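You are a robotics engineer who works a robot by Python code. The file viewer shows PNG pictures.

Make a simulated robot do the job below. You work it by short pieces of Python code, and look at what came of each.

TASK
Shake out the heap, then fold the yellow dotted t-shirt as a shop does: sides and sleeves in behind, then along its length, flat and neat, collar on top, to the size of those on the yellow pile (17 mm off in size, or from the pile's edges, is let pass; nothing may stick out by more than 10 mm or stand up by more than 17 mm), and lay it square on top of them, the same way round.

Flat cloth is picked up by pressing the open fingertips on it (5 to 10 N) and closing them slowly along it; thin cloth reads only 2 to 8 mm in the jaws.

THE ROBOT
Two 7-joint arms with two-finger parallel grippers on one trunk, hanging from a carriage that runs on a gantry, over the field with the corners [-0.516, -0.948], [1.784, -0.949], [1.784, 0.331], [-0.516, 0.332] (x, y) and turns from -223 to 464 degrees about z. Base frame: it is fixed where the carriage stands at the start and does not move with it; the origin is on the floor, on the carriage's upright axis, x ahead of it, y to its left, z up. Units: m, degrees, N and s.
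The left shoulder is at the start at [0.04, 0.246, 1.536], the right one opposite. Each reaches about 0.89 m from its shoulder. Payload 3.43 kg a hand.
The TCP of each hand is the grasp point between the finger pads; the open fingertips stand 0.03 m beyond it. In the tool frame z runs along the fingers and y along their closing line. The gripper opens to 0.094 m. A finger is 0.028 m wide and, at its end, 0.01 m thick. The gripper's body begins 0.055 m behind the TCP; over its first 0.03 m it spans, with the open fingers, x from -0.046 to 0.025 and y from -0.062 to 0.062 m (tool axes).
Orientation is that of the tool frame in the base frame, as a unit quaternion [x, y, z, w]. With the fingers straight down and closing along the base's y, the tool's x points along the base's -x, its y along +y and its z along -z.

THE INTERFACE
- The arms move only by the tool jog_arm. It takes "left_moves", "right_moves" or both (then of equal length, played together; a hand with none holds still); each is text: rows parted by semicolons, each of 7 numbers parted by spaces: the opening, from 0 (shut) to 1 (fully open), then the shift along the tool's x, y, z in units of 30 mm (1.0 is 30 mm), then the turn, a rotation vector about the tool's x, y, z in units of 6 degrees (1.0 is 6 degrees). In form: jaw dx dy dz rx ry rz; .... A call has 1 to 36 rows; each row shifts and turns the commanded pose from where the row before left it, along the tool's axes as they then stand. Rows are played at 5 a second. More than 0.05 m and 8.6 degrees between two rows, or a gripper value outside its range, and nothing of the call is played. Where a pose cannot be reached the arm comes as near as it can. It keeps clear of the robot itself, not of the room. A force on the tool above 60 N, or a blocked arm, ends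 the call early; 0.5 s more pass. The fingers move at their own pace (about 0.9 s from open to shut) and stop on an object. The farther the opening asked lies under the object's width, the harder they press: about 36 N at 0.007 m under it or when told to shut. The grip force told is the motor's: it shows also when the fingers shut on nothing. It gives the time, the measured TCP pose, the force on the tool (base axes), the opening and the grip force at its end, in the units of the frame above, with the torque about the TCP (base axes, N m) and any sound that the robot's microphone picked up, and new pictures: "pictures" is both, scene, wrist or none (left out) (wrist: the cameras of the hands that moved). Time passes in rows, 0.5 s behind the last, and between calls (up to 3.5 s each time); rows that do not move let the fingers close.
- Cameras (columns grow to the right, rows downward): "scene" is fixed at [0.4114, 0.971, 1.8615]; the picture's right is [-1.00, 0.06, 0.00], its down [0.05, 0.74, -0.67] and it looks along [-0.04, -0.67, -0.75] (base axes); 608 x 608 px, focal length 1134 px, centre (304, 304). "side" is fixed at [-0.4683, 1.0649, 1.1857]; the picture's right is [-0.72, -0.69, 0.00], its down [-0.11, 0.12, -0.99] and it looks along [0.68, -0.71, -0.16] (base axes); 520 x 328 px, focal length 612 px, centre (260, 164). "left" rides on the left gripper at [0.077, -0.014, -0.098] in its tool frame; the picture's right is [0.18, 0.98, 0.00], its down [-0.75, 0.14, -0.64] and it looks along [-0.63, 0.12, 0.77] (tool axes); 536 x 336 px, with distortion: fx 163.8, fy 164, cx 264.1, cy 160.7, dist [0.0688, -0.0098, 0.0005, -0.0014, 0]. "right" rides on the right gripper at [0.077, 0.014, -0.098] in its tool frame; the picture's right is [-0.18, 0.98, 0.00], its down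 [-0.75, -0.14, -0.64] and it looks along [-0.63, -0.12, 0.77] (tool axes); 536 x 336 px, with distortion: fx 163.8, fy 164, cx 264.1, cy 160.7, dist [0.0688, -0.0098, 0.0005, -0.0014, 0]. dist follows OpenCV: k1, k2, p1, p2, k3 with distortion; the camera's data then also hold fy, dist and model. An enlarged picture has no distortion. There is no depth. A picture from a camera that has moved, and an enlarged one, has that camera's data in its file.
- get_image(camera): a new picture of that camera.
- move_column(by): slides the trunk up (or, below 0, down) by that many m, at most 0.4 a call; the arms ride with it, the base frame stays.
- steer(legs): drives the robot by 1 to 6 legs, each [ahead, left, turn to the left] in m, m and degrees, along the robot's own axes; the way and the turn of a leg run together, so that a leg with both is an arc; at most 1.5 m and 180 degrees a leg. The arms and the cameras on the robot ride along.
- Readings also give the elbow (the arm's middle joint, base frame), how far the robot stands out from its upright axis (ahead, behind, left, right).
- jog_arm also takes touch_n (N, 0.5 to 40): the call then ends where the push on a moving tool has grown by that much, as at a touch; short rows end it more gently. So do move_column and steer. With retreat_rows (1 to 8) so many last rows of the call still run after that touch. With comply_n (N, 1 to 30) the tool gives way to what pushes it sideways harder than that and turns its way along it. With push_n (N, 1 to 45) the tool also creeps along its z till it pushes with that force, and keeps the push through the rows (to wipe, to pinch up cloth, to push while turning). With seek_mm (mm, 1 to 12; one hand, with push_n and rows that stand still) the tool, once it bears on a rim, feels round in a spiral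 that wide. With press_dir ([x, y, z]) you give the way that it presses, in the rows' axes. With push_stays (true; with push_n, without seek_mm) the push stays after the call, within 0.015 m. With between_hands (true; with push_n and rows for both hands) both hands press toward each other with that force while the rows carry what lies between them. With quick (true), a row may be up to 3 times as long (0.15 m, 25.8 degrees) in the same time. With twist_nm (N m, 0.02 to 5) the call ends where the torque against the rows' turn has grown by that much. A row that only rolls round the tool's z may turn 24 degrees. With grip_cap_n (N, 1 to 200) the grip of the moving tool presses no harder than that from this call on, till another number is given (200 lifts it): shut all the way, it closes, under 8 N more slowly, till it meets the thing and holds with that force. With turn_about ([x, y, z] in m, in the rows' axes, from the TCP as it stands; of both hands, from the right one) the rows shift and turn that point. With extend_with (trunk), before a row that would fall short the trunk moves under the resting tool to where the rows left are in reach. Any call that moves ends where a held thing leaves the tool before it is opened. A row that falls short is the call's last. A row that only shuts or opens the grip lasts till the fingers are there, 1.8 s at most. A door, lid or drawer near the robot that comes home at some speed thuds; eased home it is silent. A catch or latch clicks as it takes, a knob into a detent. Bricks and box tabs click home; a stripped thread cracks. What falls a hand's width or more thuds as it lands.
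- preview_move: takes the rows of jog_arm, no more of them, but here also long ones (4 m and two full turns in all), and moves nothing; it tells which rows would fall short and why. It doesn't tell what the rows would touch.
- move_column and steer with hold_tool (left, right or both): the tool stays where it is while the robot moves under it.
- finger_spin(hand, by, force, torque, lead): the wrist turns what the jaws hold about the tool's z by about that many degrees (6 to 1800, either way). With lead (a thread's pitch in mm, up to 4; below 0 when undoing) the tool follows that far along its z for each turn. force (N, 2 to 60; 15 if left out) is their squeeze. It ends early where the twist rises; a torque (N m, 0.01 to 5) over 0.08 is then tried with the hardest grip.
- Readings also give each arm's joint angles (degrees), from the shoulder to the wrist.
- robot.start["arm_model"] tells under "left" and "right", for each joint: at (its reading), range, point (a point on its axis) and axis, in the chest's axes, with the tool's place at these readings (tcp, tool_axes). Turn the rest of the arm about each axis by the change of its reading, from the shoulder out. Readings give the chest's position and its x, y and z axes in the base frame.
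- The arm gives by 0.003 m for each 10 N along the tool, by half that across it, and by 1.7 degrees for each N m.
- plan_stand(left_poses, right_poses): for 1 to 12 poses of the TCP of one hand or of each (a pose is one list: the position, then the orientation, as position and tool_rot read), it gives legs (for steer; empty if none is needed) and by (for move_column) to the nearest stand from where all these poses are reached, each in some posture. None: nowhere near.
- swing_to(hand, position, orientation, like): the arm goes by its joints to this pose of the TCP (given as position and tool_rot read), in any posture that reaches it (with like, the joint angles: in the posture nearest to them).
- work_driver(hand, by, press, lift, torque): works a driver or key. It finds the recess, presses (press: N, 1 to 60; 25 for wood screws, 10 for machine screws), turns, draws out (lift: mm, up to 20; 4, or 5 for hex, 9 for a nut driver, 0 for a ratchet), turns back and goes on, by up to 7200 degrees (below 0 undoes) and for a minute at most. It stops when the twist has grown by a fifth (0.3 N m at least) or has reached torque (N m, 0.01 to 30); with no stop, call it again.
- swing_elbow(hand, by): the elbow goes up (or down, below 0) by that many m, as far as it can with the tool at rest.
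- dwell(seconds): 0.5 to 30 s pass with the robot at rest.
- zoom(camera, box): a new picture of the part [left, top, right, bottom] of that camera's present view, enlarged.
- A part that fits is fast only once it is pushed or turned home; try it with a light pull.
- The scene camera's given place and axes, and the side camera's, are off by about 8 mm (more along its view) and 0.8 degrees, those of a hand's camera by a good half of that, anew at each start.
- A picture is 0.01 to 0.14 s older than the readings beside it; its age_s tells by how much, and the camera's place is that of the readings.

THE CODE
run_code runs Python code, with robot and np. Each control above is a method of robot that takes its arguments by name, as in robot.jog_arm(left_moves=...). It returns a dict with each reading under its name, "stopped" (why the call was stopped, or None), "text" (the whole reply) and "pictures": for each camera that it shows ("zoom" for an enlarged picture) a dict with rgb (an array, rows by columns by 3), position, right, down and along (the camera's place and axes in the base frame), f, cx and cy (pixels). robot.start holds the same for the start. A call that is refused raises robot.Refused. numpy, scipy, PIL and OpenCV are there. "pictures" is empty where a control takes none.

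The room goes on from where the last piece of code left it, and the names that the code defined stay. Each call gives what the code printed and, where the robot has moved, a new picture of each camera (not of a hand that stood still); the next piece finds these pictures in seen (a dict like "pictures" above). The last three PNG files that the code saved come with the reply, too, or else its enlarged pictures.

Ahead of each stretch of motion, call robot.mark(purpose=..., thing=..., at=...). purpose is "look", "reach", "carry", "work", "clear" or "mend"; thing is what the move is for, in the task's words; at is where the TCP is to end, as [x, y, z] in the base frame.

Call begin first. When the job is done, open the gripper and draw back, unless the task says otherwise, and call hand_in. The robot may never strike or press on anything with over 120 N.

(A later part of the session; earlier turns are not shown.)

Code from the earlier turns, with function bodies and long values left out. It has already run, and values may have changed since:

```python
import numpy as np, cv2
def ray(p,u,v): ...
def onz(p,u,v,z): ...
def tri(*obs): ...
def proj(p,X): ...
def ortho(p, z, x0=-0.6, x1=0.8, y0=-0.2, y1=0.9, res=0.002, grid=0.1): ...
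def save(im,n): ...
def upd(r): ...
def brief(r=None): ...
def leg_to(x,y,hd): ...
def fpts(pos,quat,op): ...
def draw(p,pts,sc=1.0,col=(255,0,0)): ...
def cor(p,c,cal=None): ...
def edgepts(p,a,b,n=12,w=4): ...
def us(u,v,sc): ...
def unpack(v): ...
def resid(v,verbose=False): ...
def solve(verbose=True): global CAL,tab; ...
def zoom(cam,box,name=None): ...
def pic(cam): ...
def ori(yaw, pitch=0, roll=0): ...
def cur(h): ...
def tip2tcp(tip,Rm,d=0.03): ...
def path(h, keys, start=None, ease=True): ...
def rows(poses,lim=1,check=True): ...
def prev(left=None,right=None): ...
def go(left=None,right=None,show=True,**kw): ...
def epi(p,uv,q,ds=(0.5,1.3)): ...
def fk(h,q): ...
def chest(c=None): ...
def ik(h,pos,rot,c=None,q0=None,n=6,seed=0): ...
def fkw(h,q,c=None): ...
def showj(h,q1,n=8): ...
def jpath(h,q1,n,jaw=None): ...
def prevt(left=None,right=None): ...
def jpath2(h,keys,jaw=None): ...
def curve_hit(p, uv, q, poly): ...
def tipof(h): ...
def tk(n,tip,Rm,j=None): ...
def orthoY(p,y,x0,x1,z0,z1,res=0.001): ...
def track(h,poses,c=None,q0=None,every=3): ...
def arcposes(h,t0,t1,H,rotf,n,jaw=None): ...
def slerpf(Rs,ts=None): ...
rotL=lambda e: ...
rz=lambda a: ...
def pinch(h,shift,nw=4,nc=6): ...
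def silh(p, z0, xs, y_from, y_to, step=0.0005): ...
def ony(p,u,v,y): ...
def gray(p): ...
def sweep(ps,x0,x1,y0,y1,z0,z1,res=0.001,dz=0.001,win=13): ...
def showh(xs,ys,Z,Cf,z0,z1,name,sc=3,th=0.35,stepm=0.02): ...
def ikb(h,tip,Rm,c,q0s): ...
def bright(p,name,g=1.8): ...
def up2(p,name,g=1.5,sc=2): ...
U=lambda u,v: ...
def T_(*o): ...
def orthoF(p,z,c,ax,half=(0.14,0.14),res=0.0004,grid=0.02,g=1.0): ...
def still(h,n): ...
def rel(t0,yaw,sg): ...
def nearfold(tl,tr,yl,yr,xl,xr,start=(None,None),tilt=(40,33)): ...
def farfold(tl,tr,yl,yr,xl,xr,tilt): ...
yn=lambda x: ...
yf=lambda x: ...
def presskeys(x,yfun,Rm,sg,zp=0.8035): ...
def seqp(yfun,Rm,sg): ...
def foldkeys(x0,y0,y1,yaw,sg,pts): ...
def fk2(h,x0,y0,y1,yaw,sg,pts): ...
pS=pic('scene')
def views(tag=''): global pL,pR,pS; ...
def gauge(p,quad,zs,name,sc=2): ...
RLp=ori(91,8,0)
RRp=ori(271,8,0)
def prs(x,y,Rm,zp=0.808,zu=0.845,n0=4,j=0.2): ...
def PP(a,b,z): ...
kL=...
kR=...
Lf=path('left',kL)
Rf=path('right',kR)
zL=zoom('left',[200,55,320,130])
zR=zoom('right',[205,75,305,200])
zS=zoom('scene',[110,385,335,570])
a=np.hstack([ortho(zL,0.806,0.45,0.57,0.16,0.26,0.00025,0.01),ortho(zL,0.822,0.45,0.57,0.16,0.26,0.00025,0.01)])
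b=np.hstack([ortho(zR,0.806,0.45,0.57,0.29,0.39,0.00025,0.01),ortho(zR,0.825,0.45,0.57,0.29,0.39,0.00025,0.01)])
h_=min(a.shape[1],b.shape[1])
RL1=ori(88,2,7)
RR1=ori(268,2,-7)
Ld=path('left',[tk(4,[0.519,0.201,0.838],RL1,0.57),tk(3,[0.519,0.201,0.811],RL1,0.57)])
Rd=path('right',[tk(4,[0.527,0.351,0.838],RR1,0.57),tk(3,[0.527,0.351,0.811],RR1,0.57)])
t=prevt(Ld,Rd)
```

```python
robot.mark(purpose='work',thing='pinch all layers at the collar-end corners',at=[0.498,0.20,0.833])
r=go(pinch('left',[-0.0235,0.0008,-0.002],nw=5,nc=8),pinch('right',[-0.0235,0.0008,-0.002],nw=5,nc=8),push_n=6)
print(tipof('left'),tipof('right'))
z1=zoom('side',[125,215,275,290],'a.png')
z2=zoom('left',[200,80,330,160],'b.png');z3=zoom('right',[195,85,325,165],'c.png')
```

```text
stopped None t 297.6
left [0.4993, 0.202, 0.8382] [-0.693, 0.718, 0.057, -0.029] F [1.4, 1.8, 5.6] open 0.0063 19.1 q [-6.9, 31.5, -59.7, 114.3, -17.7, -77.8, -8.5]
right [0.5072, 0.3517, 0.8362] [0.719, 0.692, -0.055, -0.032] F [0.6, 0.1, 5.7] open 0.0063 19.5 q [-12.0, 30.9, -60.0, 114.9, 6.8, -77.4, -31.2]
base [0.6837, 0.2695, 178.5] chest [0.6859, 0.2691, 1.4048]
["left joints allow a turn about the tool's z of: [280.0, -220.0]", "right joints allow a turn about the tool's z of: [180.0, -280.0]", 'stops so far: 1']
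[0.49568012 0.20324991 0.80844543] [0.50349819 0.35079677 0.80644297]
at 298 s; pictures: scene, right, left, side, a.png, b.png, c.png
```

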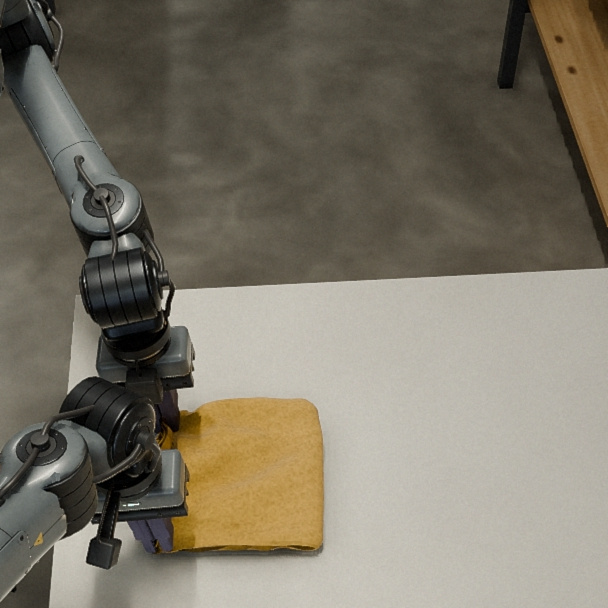

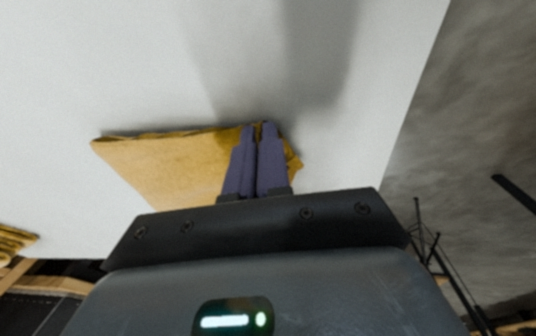

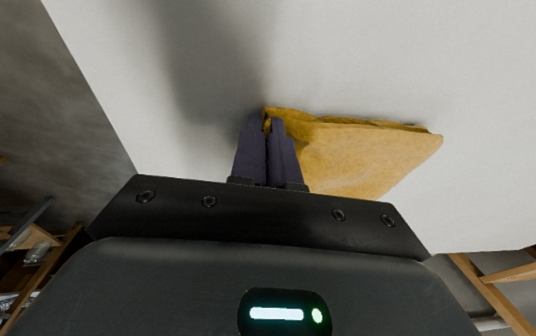

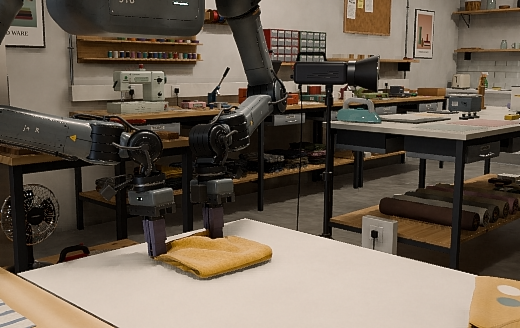

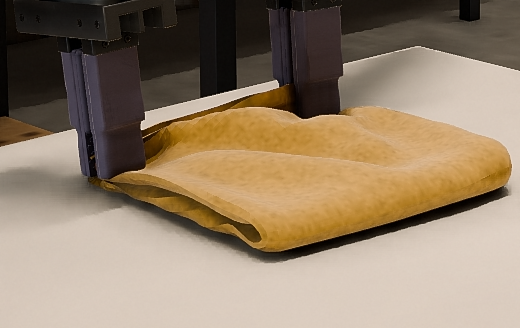

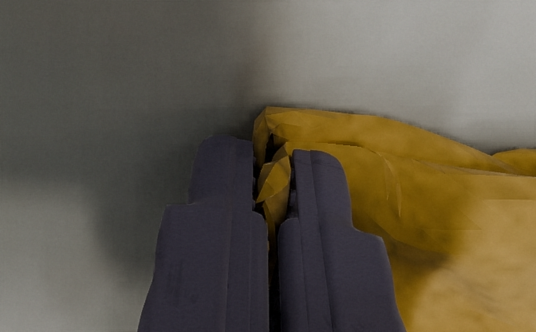

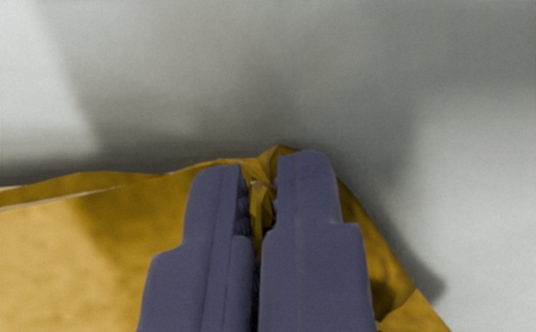

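```python
zL=zoom('left',[225,90,305,140],'a.png');zR=zoom('right',[235,105,325,190],'b.png')
pR=pic('right')
print('near sh',onz(z2,265,108,0.805).round(4))
print('far sh',onz(z3,280,147,0.805).round(4))
print('collar',onz(pR,303,167,0.805).round(4))
zS=zoom('scene',[110,490,210,590],'c.png')
```

```text
near sh [0.4959 0.1839 0.805 ]
far sh [0.5092 0.3671 0.805 ]
collar [0.5378 0.3091 0.805 ]
at 302 s; pictures: a.png, b.png, c.png
```

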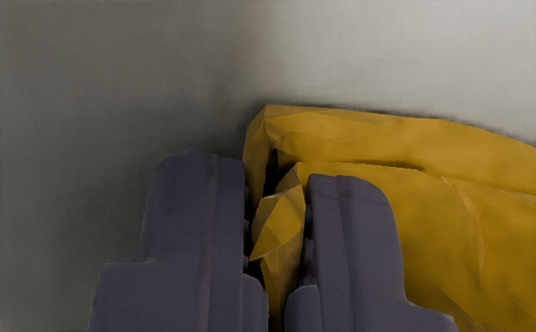

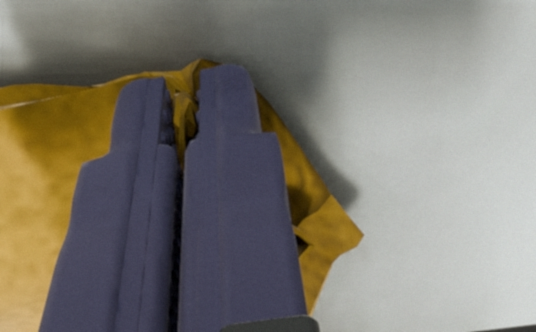

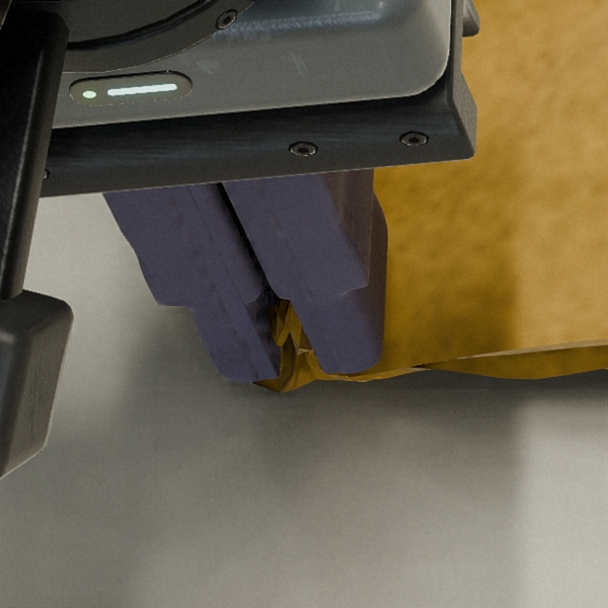

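```python
robot.mark(purpose='carry',thing='folded yellow dotted t-shirt',at=[-0.26,0.25,0.90])
tl=tipof('left');tr=tipof('right')
r=go(path('left',[tk(4,[tl[0]-0.003,tl[1],0.843],ori(88,2,7),0)]),path('right',[tk(4,[tr[0]-0.003,tr[1],0.843],ori(268,2,-7),0)]))
z1=zoom('side',[125,200,275,290],'a.png')
z2=zoom('left',[200,80,330,160]);z3=zoom('right',[195,85,325,165]);save(np.vstack([z2['rgb'],z3['rgb']]),'b.png')
zS=zoom('scene',[110,480,210,580],'c.png')
```

```text
stopped None t 303.3
left [0.4957, 0.2012, 0.8709] [-0.693, 0.718, 0.055, -0.03] F [-0.1, 2.2, -1.3] open 0.0059 18.5 q [-12.1, 29.5, -52.3, 119.8, -21.1, -83.1, -11.6]
right [0.5038, 0.3527, 0.8721] [0.72, 0.691, -0.054, -0.033] F [0.0, 1.5, 0.3] open 0.0059 18.5 q [-12.2, 31.8, -59.0, 121.1, 6.4, -82.9, -31.3]
base [0.6837, 0.2695, 178.5] chest [0.6858, 0.2692, 1.4048]
["left joints allow a turn about the tool's z of: [220.0, -270.0]", "right joints allow a turn about the tool's z of: [310.0, -220.0]", 'stops so far: 1']
at 303 s; pictures: scene, right, left, side, a.png, b.png, c.png
```

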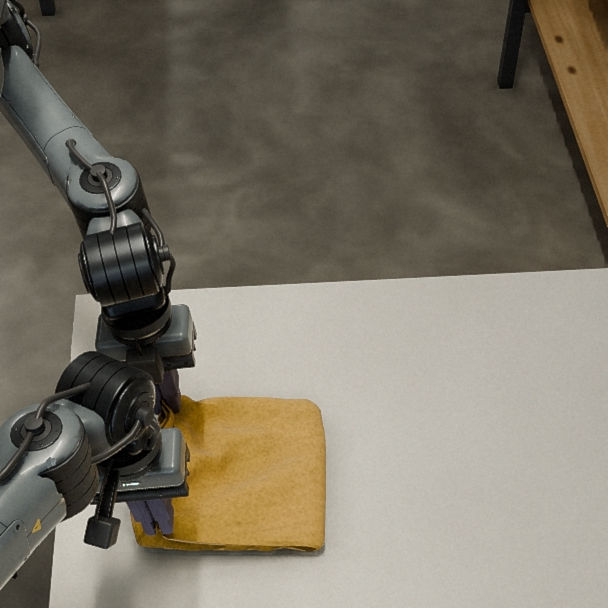

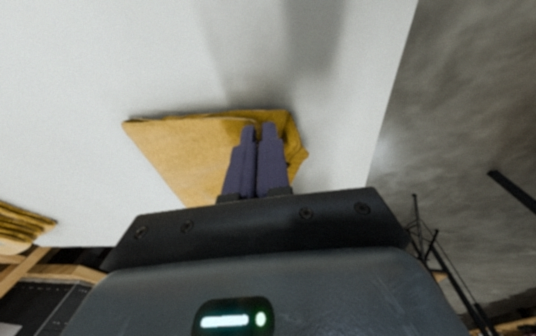

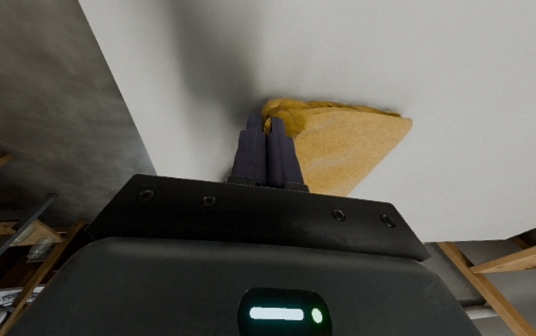

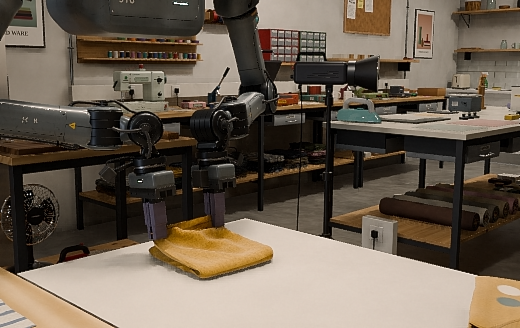

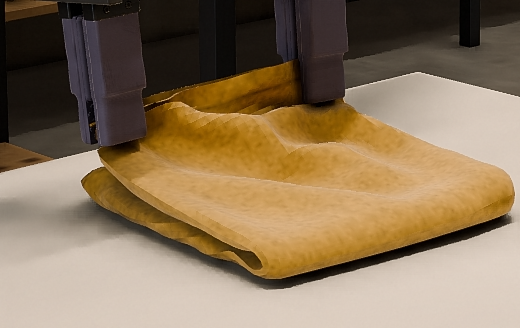

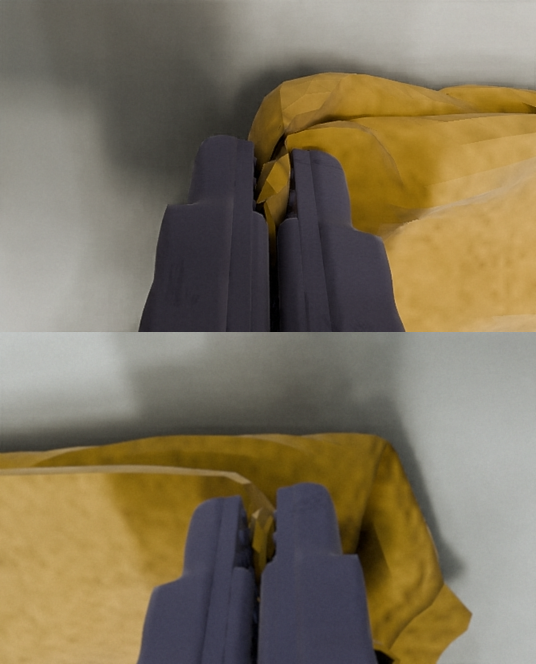

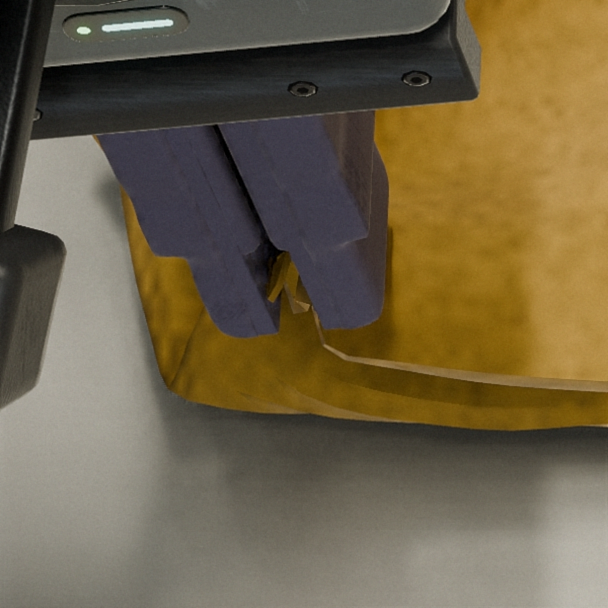

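```python
print('far sh',tri((zS,168,388),(z1,82,181),(z3,380,106)))
print('far sh 2',tri((zS,168,388),(z3,380,106)), tri((z1,82,181),(z3,380,106)))
print('far sh shadow', onz(zS,205,440,0.8))
zR=zoom('right',[215,95,345,205],'a.png')
zL=zoom('left',[215,85,315,185],'b.png')
zS2=zoom('scene',[130,375,220,465],'c.png')
```

```text
far sh (array([0.52428377, 0.35775366, 0.81301118]), [0.0011, 0.0009, 0.0019])
far sh 2 (array([0.52438636, 0.36138593, 0.81900215]), [0.0013, 0.0013]) (array([0.52392189, 0.35840495, 0.81288622]), [0.0013, 0.0013])
far sh shadow [0.51964763 0.3593725  0.8       ]
at 303 s; pictures: a.png, b.png, c.png
```

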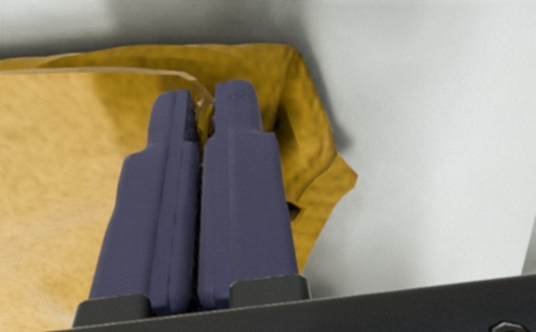

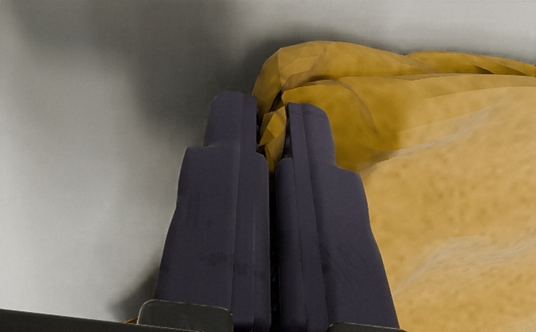

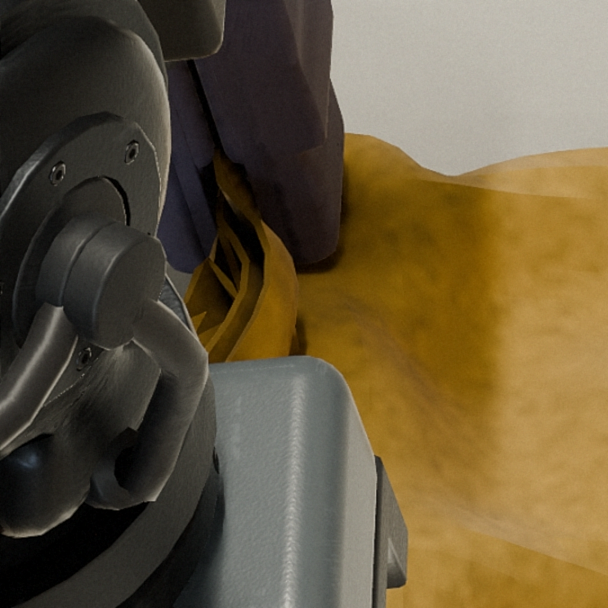

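```python
for bx,cz in[(0.684,1.405),(0.684,1.55),(0.80,1.405),(0.80,1.55),(0.9,1.405),(1.0,1.405)]:
    print(bx,cz)
    for h,tp,Rm in[('left',[0.612,0.2,0.81],ori(88,0,55)),('right',[0.612,0.353,0.81],ori(268,0,-55)),('left',[0.66,0.2,0.83],ori(88,0,55)),('right',[0.66,0.353,0.83],ori(268,0,-55)),('left',[0.50,0.2,0.93],ori(88,0,15)),('right',[0.50,0.353,0.93],ori(268,0,-15))]:
        o=ik(h,tip2tcp(tp,Rm),Rm,c=(bx,0.2695,cz,178.5),n=2);print('  ',h,o['q'],o['ep'],o['er'],o['margin'],o['elbow'])
# the table's +x edge
pS=pic('scene');g=pS['rgb'].astype(float).mean(2)
save(ortho(pS,0.80,0.55,0.68,0.0,0.42,0.0005,0.02),'a.png')
pL=pic('left');pR=pic('right')
save(np.hstack([ortho(pL,0.80,0.55,0.68,0.10,0.42,0.0005,0.02),ortho(pR,0.80,0.55,0.68,0.10,0.42,0.0005,0.02)]),'b.png')
```

```text
0.684 1.405
   left [  29.    0. -147.   95.  -30. -115.   86.] 11.4 5.0 0.0 [0.5  0.04 1.1 ]
   right [-45.  15. -61.  89.  64.  10. -74.] 0.0 0.0 19.7 [0.88 0.57 1.16]
   left [  26.    0. -147.   98.  -28. -115.   83.] 23.1 10.4 0.0 [0.51 0.04 1.09]
   right [-50.  15. -63.  88.  67.  15. -73.] 0.0 0.0 15.6 [0.9  0.57 1.18]
   left [ -7.  33. -59. 135. -33. -97.   7.] 0.0 0.0 9.2 [ 0.65 -0.14  1.11]
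   right [ -5.  35. -61. 135. -27. -96.   5.] 0.0 0.0 8.9 [0.67 0.69 1.11]
0.684 1.55
   left [-31.  -7. -45.  36.  56.  32. -56.] 0.0 0.0 15.7 [0.79 0.09 1.25]
   right [-31.  -6. -45.  38.  56.  30. -55.] 0.0 0.0 16.9 [0.8  0.45 1.25]
   left [-37.  -7. -43.  40.  56.  37. -58.] 0.0 0.0 15.9 [0.82 0.08 1.27]
   right [-35.  -5. -50.  38.  63.  31. -50.] 0.0 0.0 17.6 [0.82 0.46 1.26]
   left [ -3.  30. -82. 108.  46. -70. -52.] 0.0 0.0 35.7 [ 0.65 -0.12  1.24]
   right [ -3.  31. -81. 109.  44. -71. -50.] 0.0 0.0 35.4 [0.67 0.66 1.24]
0.8 1.405
   left [  36.    7. -136.   96.  -52. -113.   97.] 0.0 0.0 1.8 [0.57 0.01 1.12]
   right [-35.  15. -58.  95.  58.  -2. -79.] 0.0 0.0 25.5 [0.95 0.57 1.12]
   left [  39.    2. -147.  102.  -24. -115.   80.] 3.8 1.8 0.0 [0.56 0.03 1.12]
   right [-41.  17. -60.  98.  62.   2. -80.] 0.0 0.0 22.1 [0.97 0.58 1.14]
   left [ -5.  25. -50. 127.   3. -95. -39.] 0.0 0.0 17.4 [ 0.76 -0.1   1.09]
   right [ -4.  25. -50. 126.   3. -95. -38.] 0.0 0.0 18.1 [0.77 0.64 1.09]
0.8 1.55
   left [-22.   0. -55.  48.  54.  12. -56.] 0.0 0.0 23.3 [0.86 0.05 1.23]
   right [-21.   1. -58.  47.  56.   9. -53.] 0.0 0.0 23.8 [0.87 0.49 1.23]
   left [-28.   2. -57.  54.  58.  13. -57.] 0.0 0.0 25.4 [0.9  0.03 1.24]
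   right [-28.   2. -55.  55.  57.  14. -58.] 0.0 0.0 25.4 [0.91 0.5  1.24]
   left [  1.  28. -60. 103.  -4. -72. -23.] 0.0 0.0 40.9 [ 0.73 -0.11  1.24]
   right [ -5.  23. -55. 102.  13. -72. -44.] 0.0 0.0 41.7 [0.78 0.62 1.23]
0.9 1.405
   left [-21.  17. -61.  94.  58. -16. -76.] 0.1 0.0 26.3 [ 0.96 -0.05  1.09]
   right [-21.  16. -60.  94.  58. -15. -77.] 0.1 0.0 26.4 [0.97 0.58 1.09]
   left [  43.    9. -133.  100.  -54. -110.   96.] 0.0 0.0 5.5 [ 0.64 -0.    1.14]
   right [-32.  15. -56. 100.  57.  -9. -83.] 0.0 0.0 27.5 [1.03 0.58 1.11]
   left [ -0.  13. -37. 114.   7. -95. -58.] 0.0 0.0 20.4 [ 0.83 -0.03  1.07]
   right [  1.  12. -38. 113.   7. -95. -56.] 0.0 0.0 20.1 [0.84 0.57 1.07]
1.0 1.405
   left [ -4.  19. -68.  89.  55. -29. -67.] 0.0 0.0 28.6 [ 0.96 -0.06  1.08]
   right [ -9.  14. -59.  88.  52. -24. -73.] 0.0 0.0 32.5 [1.   0.57 1.07]
   left [-10.  21. -68.  96.  61. -26. -73.] 0.0 0.0 23.0 [ 1.   -0.07  1.08]
   right [-17.  15. -58.  96.  55. -21. -79.] 0.0 0.0 28.9 [1.05 0.58 1.08]
   left [ 11.   3. -31.  98.  16. -92. -76.] 0.0 0.0 22.8 [0.86 0.02 1.08]
   right [ 12.   3. -32.  96.  15. -92. -72.] 0.0 0.0 22.8 [0.87 0.52 1.08]
at 303 s; pictures: a.png, b.png
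```

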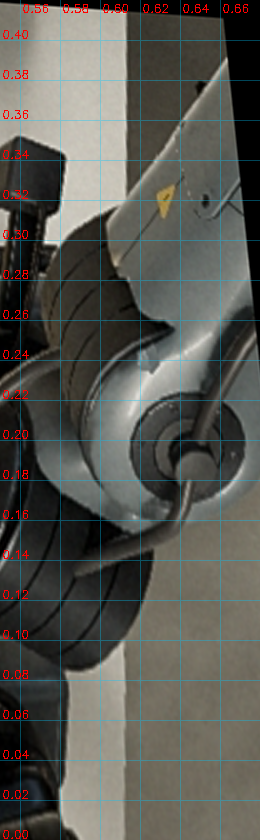

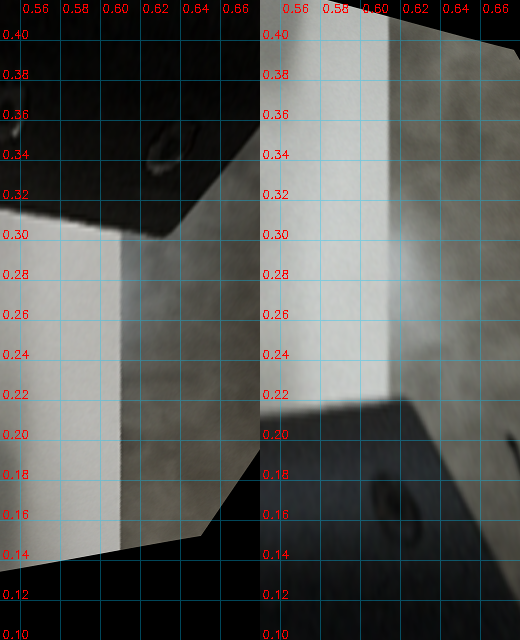

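```python
robot.mark(purpose='mend',thing='slide the folded t-shirt to the table edge to grip all its layers',at=[0.638,0.20,0.847])
r=upd(robot.steer(legs=[leg_to(1.03,0.275,179.5)],hold_tool='both'));brief(r)
print(tipof('left'),tipof('right'))
kL=[tk(4,[0.520,0.2025,0.833],ori(88.5,2,20),0),tk(9,[0.614,0.2025,0.829],ori(90,0,50),0)]
kR=[tk(4,[0.526,0.3525,0.833],ori(268.5,2,-20),0),tk(9,[0.610,0.3525,0.829],ori(270,0,-50),0)]
Lf=path('left',kL);Rf=path('right',kR)
print(prevt(Lf,Rf)[:400])
```

```text
stopped None t 311.1
left [0.4949, 0.2003, 0.8705] [-0.697, 0.714, 0.053, -0.03] F [-0.8, -0.5, -0.2] open 0.0053 36.1 q [21.5, -1.8, -18.4, 67.8, -30.6, -80.5, -42.4]
right [0.5022, 0.3511, 0.8715] [0.718, 0.693, -0.056, -0.033] F [0.9, 0.4, -0.6] open 0.0059 18.8 q [17.6, -4.1, -19.4, 71.9, -9.5, -82.4, -58.9]
base [1.0311, 0.2718, 179.7] chest [1.031, 0.2755, 1.4048]
[0.49139594 0.20131662 0.84072269] [0.49841537 0.35019316 0.8417535 ]
every row is in reach
at 311 s; pictures: scene, side
```

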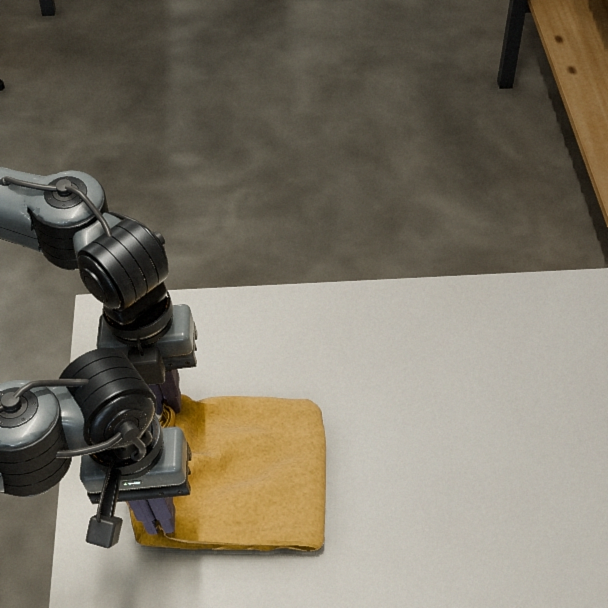

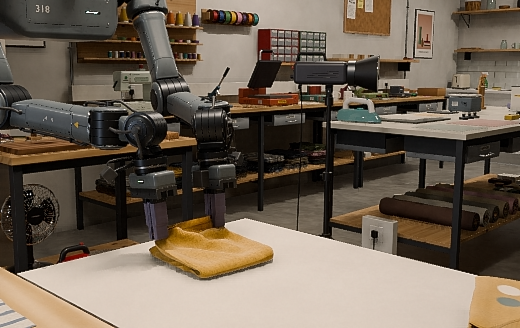

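```python
r=go(Lf,Rf)
print(tipof('left'),tipof('right'))
z1=zoom('side',[85,200,255,300],'a.png');views()
save(ortho(pS,0.812,0.40,0.68,0.14,0.42,0.0004,0.02),'c.png')
```

```text
stopped None t 314.1
left [0.6368, 0.2027, 0.8487] [-0.64, 0.641, 0.3, -0.299] F [-1.5, 1.9, -0.7] open 0.0049 36.0 q [24.0, 25.3, -98.5, 91.5, 59.4, -55.1, -45.2]
right [0.6331, 0.3532, 0.848] [0.642, 0.639, -0.299, -0.3] F [-0.1, -0.2, -0.5] open 0.0053 36.1 q [10.0, 23.3, -78.6, 91.8, 54.9, -45.6, -58.4]
base [1.0312, 0.2719, 179.7] chest [1.0311, 0.2756, 1.4045]
["left joints allow a turn about the tool's z of: [280.0, -270.0]", "right joints allow a turn about the tool's z of: [200.0, -270.0]", 'stops so far: 1']
[0.61377774 0.20275641 0.82946533] [0.6100779  0.35329235 0.82876529]
at 314 s; pictures: scene, right, left, side, a.png, b.png, c.png
```

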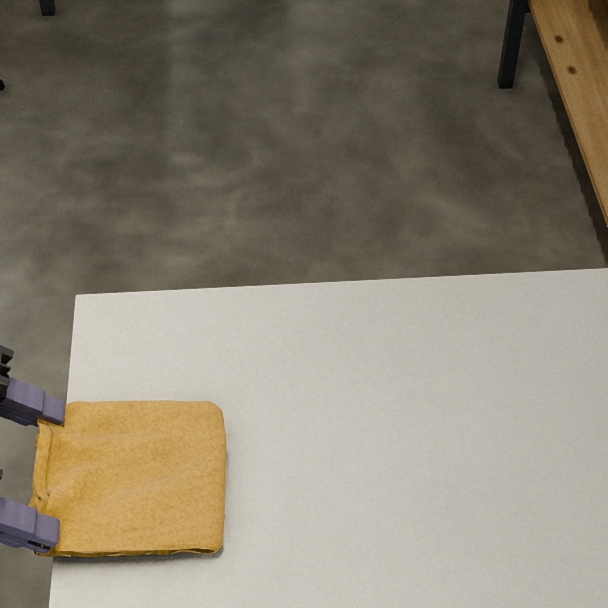

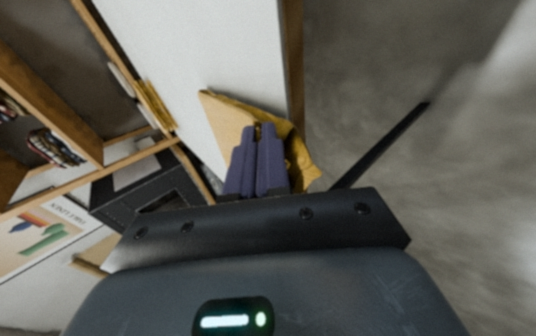

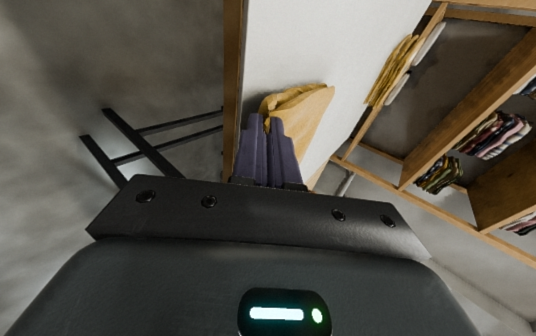

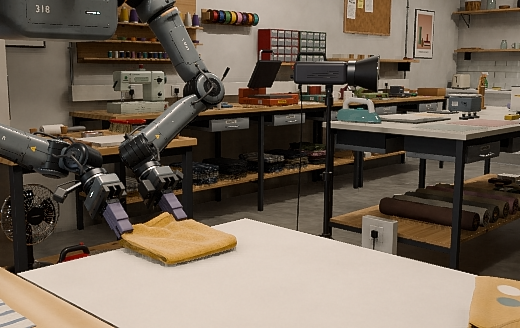

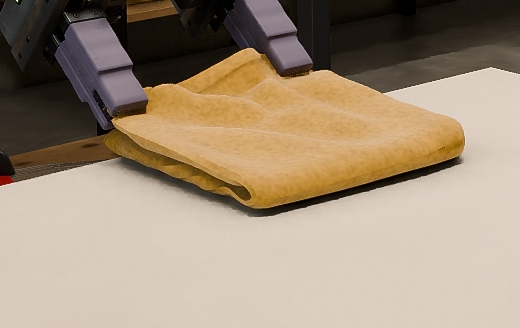

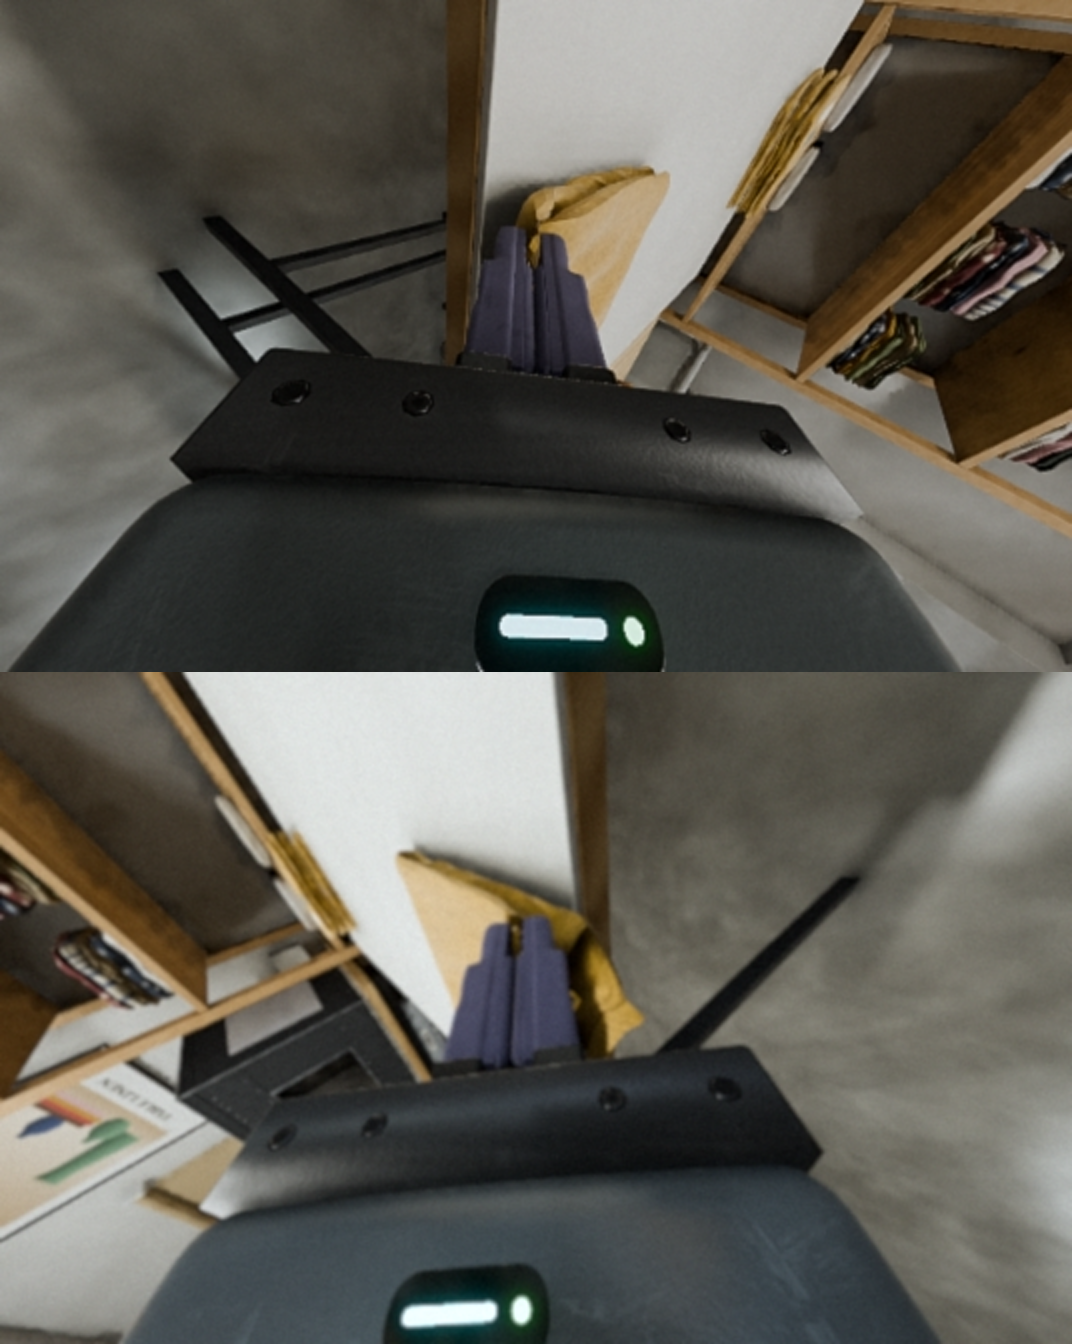

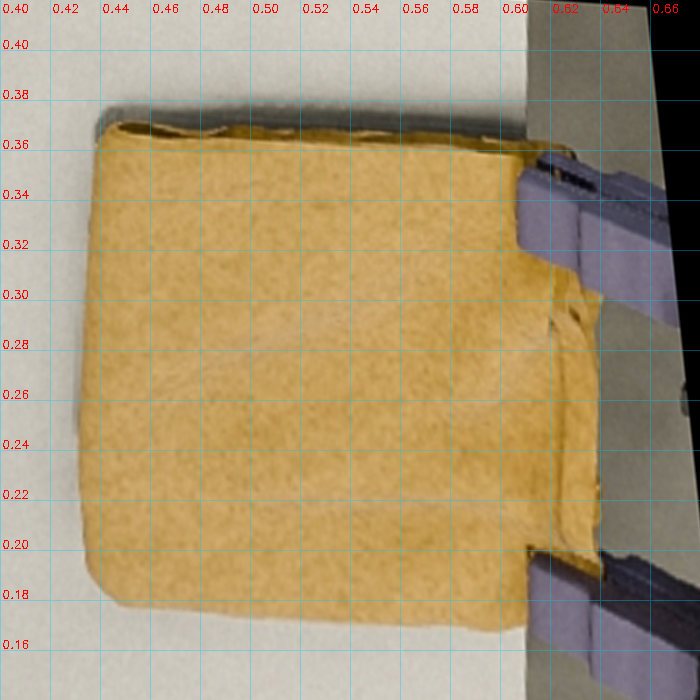

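```python
kR=[tk(2,[0.611,0.353,0.830],ori(270,0,-50),0.2),tk(1,[0.613,0.353,0.830],ori(270,0,-50),0.2),tk(4,[0.655,0.351,0.828],ori(270,0,-53),0.22),tk(3,[0.672,0.349,0.828],ori(270,0,-55),0.6)]
Rf=path('right',kR);t=prevt(None,Rf);print(t[:300])
if t.startswith('every'):
    r=go(None,Rf)
    z1=zoom('side',[85,200,225,285],'a.png')
    zR=zoom('right',[170,70,370,200]);zL=zoom('left',[215,75,345,160]);save(np.vstack([zR['rgb'],zL['rgb']]),'b.png')
    zS=zoom('scene',[0,385,185,570],'c.png')
```

```text
every row is in reach
stopped None t 316.7
left [0.637, 0.2027, 0.8483] [-0.64, 0.641, 0.299, -0.299] F [-0.2, 2.3, -0.7] open 0.0049 35.5 q [23.9, 25.3, -98.5, 91.5, 59.3, -55.1, -45.2]
right [0.6962, 0.3485, 0.8461] [0.625, 0.632, -0.325, -0.324] F [-1.4, 1.0, 1.0] open 0.0563 0.0 q [4.4, 22.7, -84.5, 92.6, 67.9, -37.1, -64.7]
base [1.0311, 0.2719, 179.7] chest [1.0311, 0.2755, 1.4045]
["right joints allow a turn about the tool's z of: [270.0, -120.0]", 'stops so far: 1']
at 317 s; pictures: scene, right, side, a.png, b.png, c.png
```

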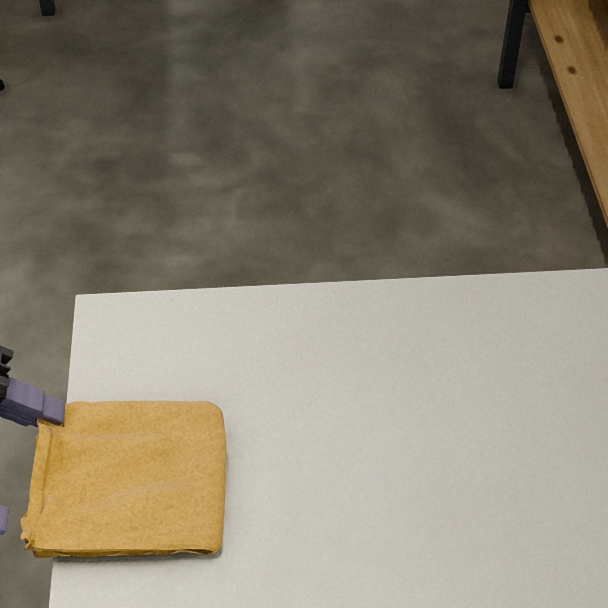

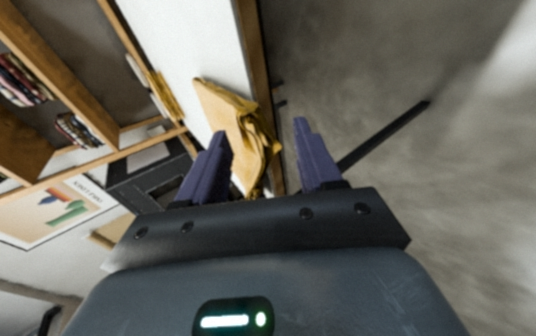

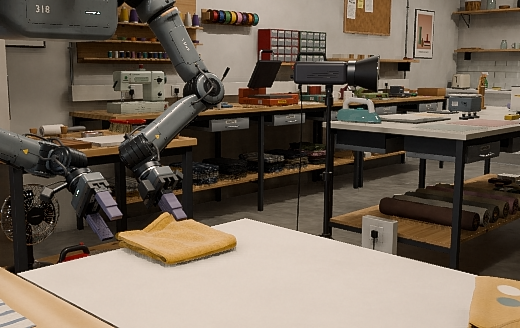

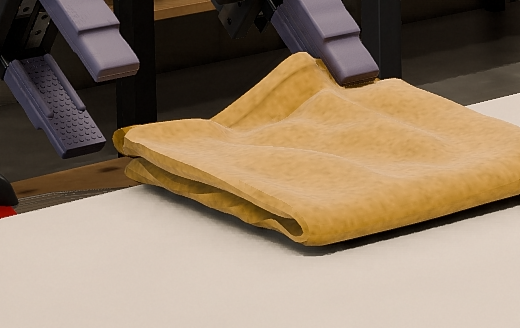

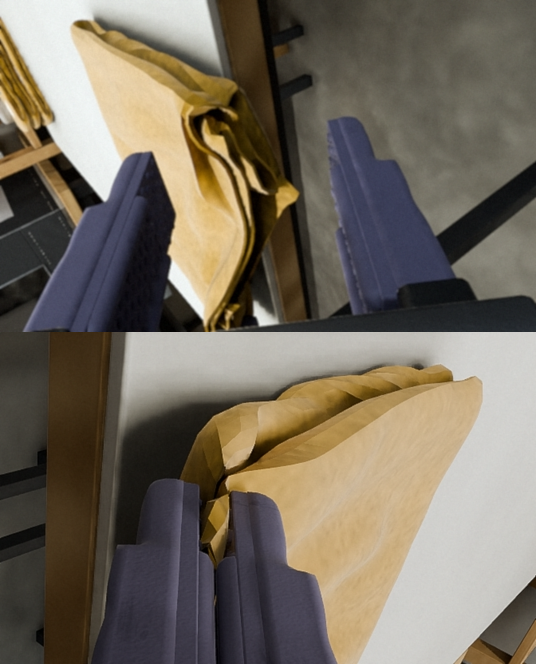

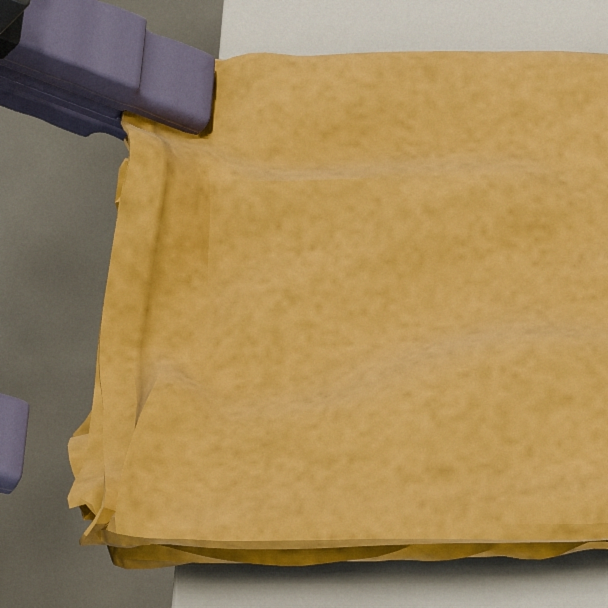

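```python
print('far sh',tri((zS,112,565),(zR,240,87),(z1,125,170)))
print('far hem corner',tri((zS,80,543),(zR,190,100)),tri((zS,80,543),(z1,113,138)))
print('collar tip',tri((zS,68,498),(zR,299,195)))
for z in(0.803,0.81,0.82): print('near sh',z,onz(zL,213,417-332,z).round(4))
print('fold near',onz(zL,483,385-332,0.815).round(4),'fold far',onz(zR,72,22,0.815).round(4))
zz=zoom('right',[225,130,305,200],'a.png')
```

```text
far sh (array([0.63148403, 0.35848744, 0.80201899]), [0.0005, 0.0016, 0.0012])
far hem corner (array([0.6363493 , 0.36459137, 0.82663779]), [0.0007, 0.0007]) (array([0.63775388, 0.36088944, 0.82145125]), [0.0001, 0.0001])
collar tip (array([0.65329909, 0.31804656, 0.79145068]), [0.0078, 0.0078])
near sh 0.803 [0.581  0.1894 0.803 ]
near sh 0.81 [0.5907 0.1854 0.81  ]
near sh 0.82 [0.6045 0.1797 0.82  ]
fold near [0.4088 0.1981 0.815 ] fold far [0.4456 0.3707 0.815 ]
at 317 s; pictures: a.png
```

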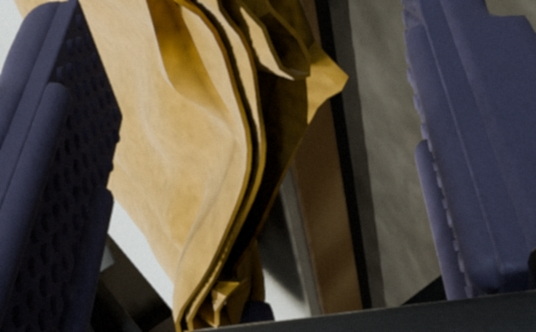

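```python
RRe=ori(270,0,-55);RLe=ori(90,0,55)
kR=[tk(7,[0.626,0.344,0.794],RRe,0.6)]
kL=[tk(4,[0.628,0.2025,0.826],ori(91,0,52),0),tk(3,[0.628,0.2025,0.826],ori(91,0,52),0)]
Lf=path('left',kL);Rf=path('right',kR);t=prevt(Lf,Rf);print(t[:300])
if t.startswith('every'):
    robot.mark(purpose='mend',thing='grip all layers of the far collar-end corner',at=[0.636,0.344,0.83])
    r=go(Lf,Rf)
    z1=zoom('side',[85,200,225,285],'a.png')
    zR=zoom('right',[170,70,370,200],'b.png')
    zS=zoom('scene',[0,385,185,570],'c.png')
```

```text
every row is in reach
stopped None t 318.5
left [0.6515, 0.2026, 0.8447] [0.641, -0.63, -0.309, 0.311] F [-1.9, 3.7, -0.3] open 0.0049 35.7 q [22.6, 23.7, -100.9, 89.8, 66.0, -53.3, -47.6]
right [0.6501, 0.3442, 0.811] [0.628, 0.625, -0.328, -0.328] F [2.5, 1.7, 0.4] open 0.0563 0.0 q [8.2, 18.8, -81.9, 80.6, 58.6, -35.7, -54.5]
base [1.0311, 0.2719, 179.7] chest [1.0311, 0.2756, 1.4052]
["left joints allow a turn about the tool's z of: [290.0, -270.0]", "right joints allow a turn about the tool's z of: [220.0, -180.0]", 'stops so far: 1']
at 319 s; pictures: scene, right, left, side, a.png, b.png, c.png
```

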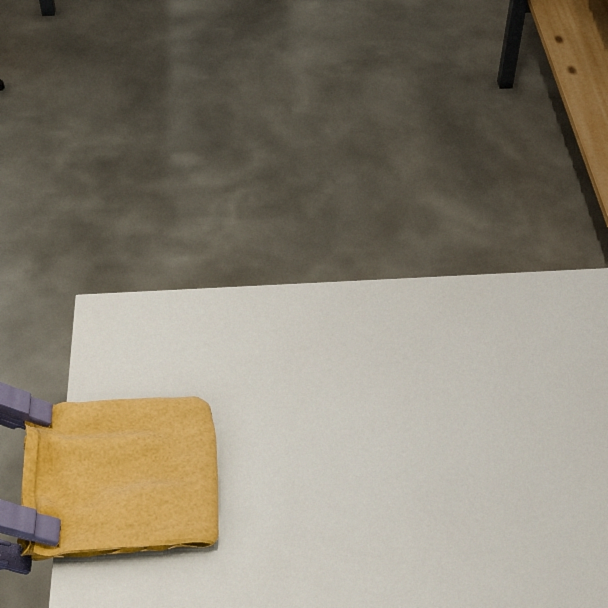

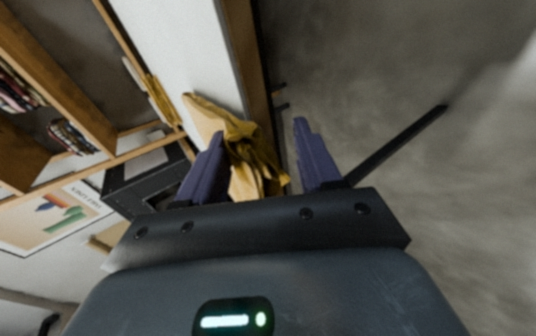

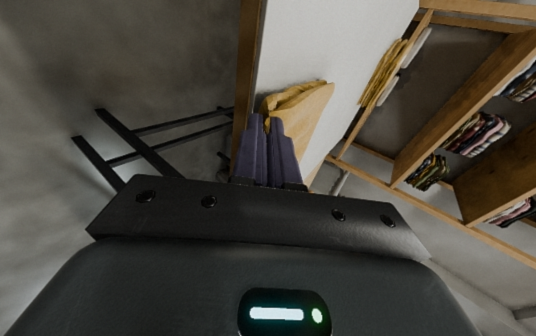

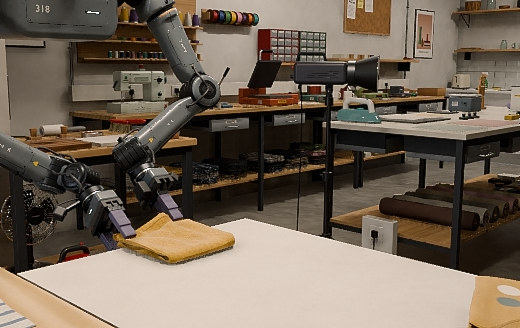

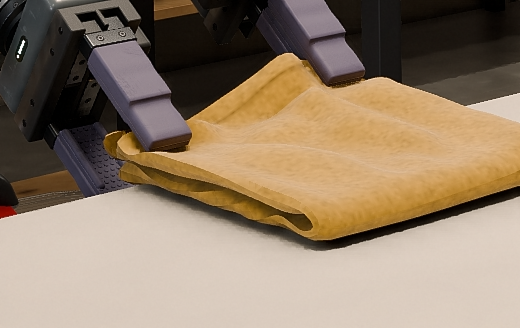

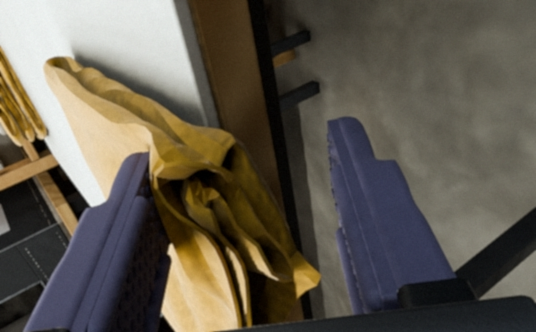

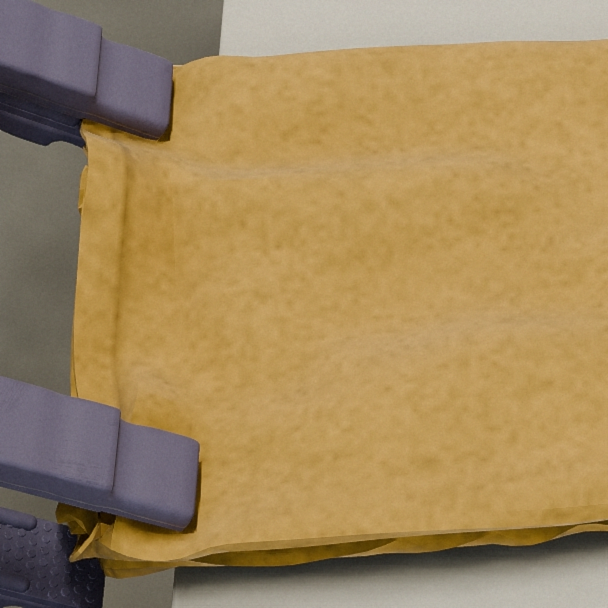

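```python
p0=tipof('right')
kR=[tk(6,[0.6105,0.344,0.810],RRe,0.1),tk(1,[0.609,0.344,0.8125],RRe,0),tk(4,[0.609,0.344,0.8125],RRe,0)]
Rf=path('right',kR,ease=False)
r=go(None,Rf);print(tipof('right'))
z1=zoom('side',[85,200,225,285],'a.png')
zR=zoom('right',[200,80,330,200],'b.png')
zS=zoom('scene',[0,480,100,580],'c.png')
```

```text
stopped None t 321.1
left [0.6516, 0.2025, 0.8447] [0.642, -0.63, -0.309, 0.31] F [-2.1, 4.2, 0.2] open 0.0049 36.0 q [22.6, 23.7, -100.9, 89.8, 65.9, -53.3, -47.6]
right [0.6341, 0.3447, 0.829] [0.628, 0.626, -0.327, -0.327] F [-0.7, 1.4, -1.9] open 0.007 32.2 q [9.5, 19.8, -80.7, 83.9, 57.8, -38.0, -56.2]
base [1.0311, 0.2719, 179.7] chest [1.0312, 0.2756, 1.4052]
["right joints allow a turn about the tool's z of: [220.0, -260.0]", 'stops so far: 1']
[0.60949942 0.34473924 0.81182997]
at 321 s; pictures: scene, right, side, a.png, b.png, c.png
```

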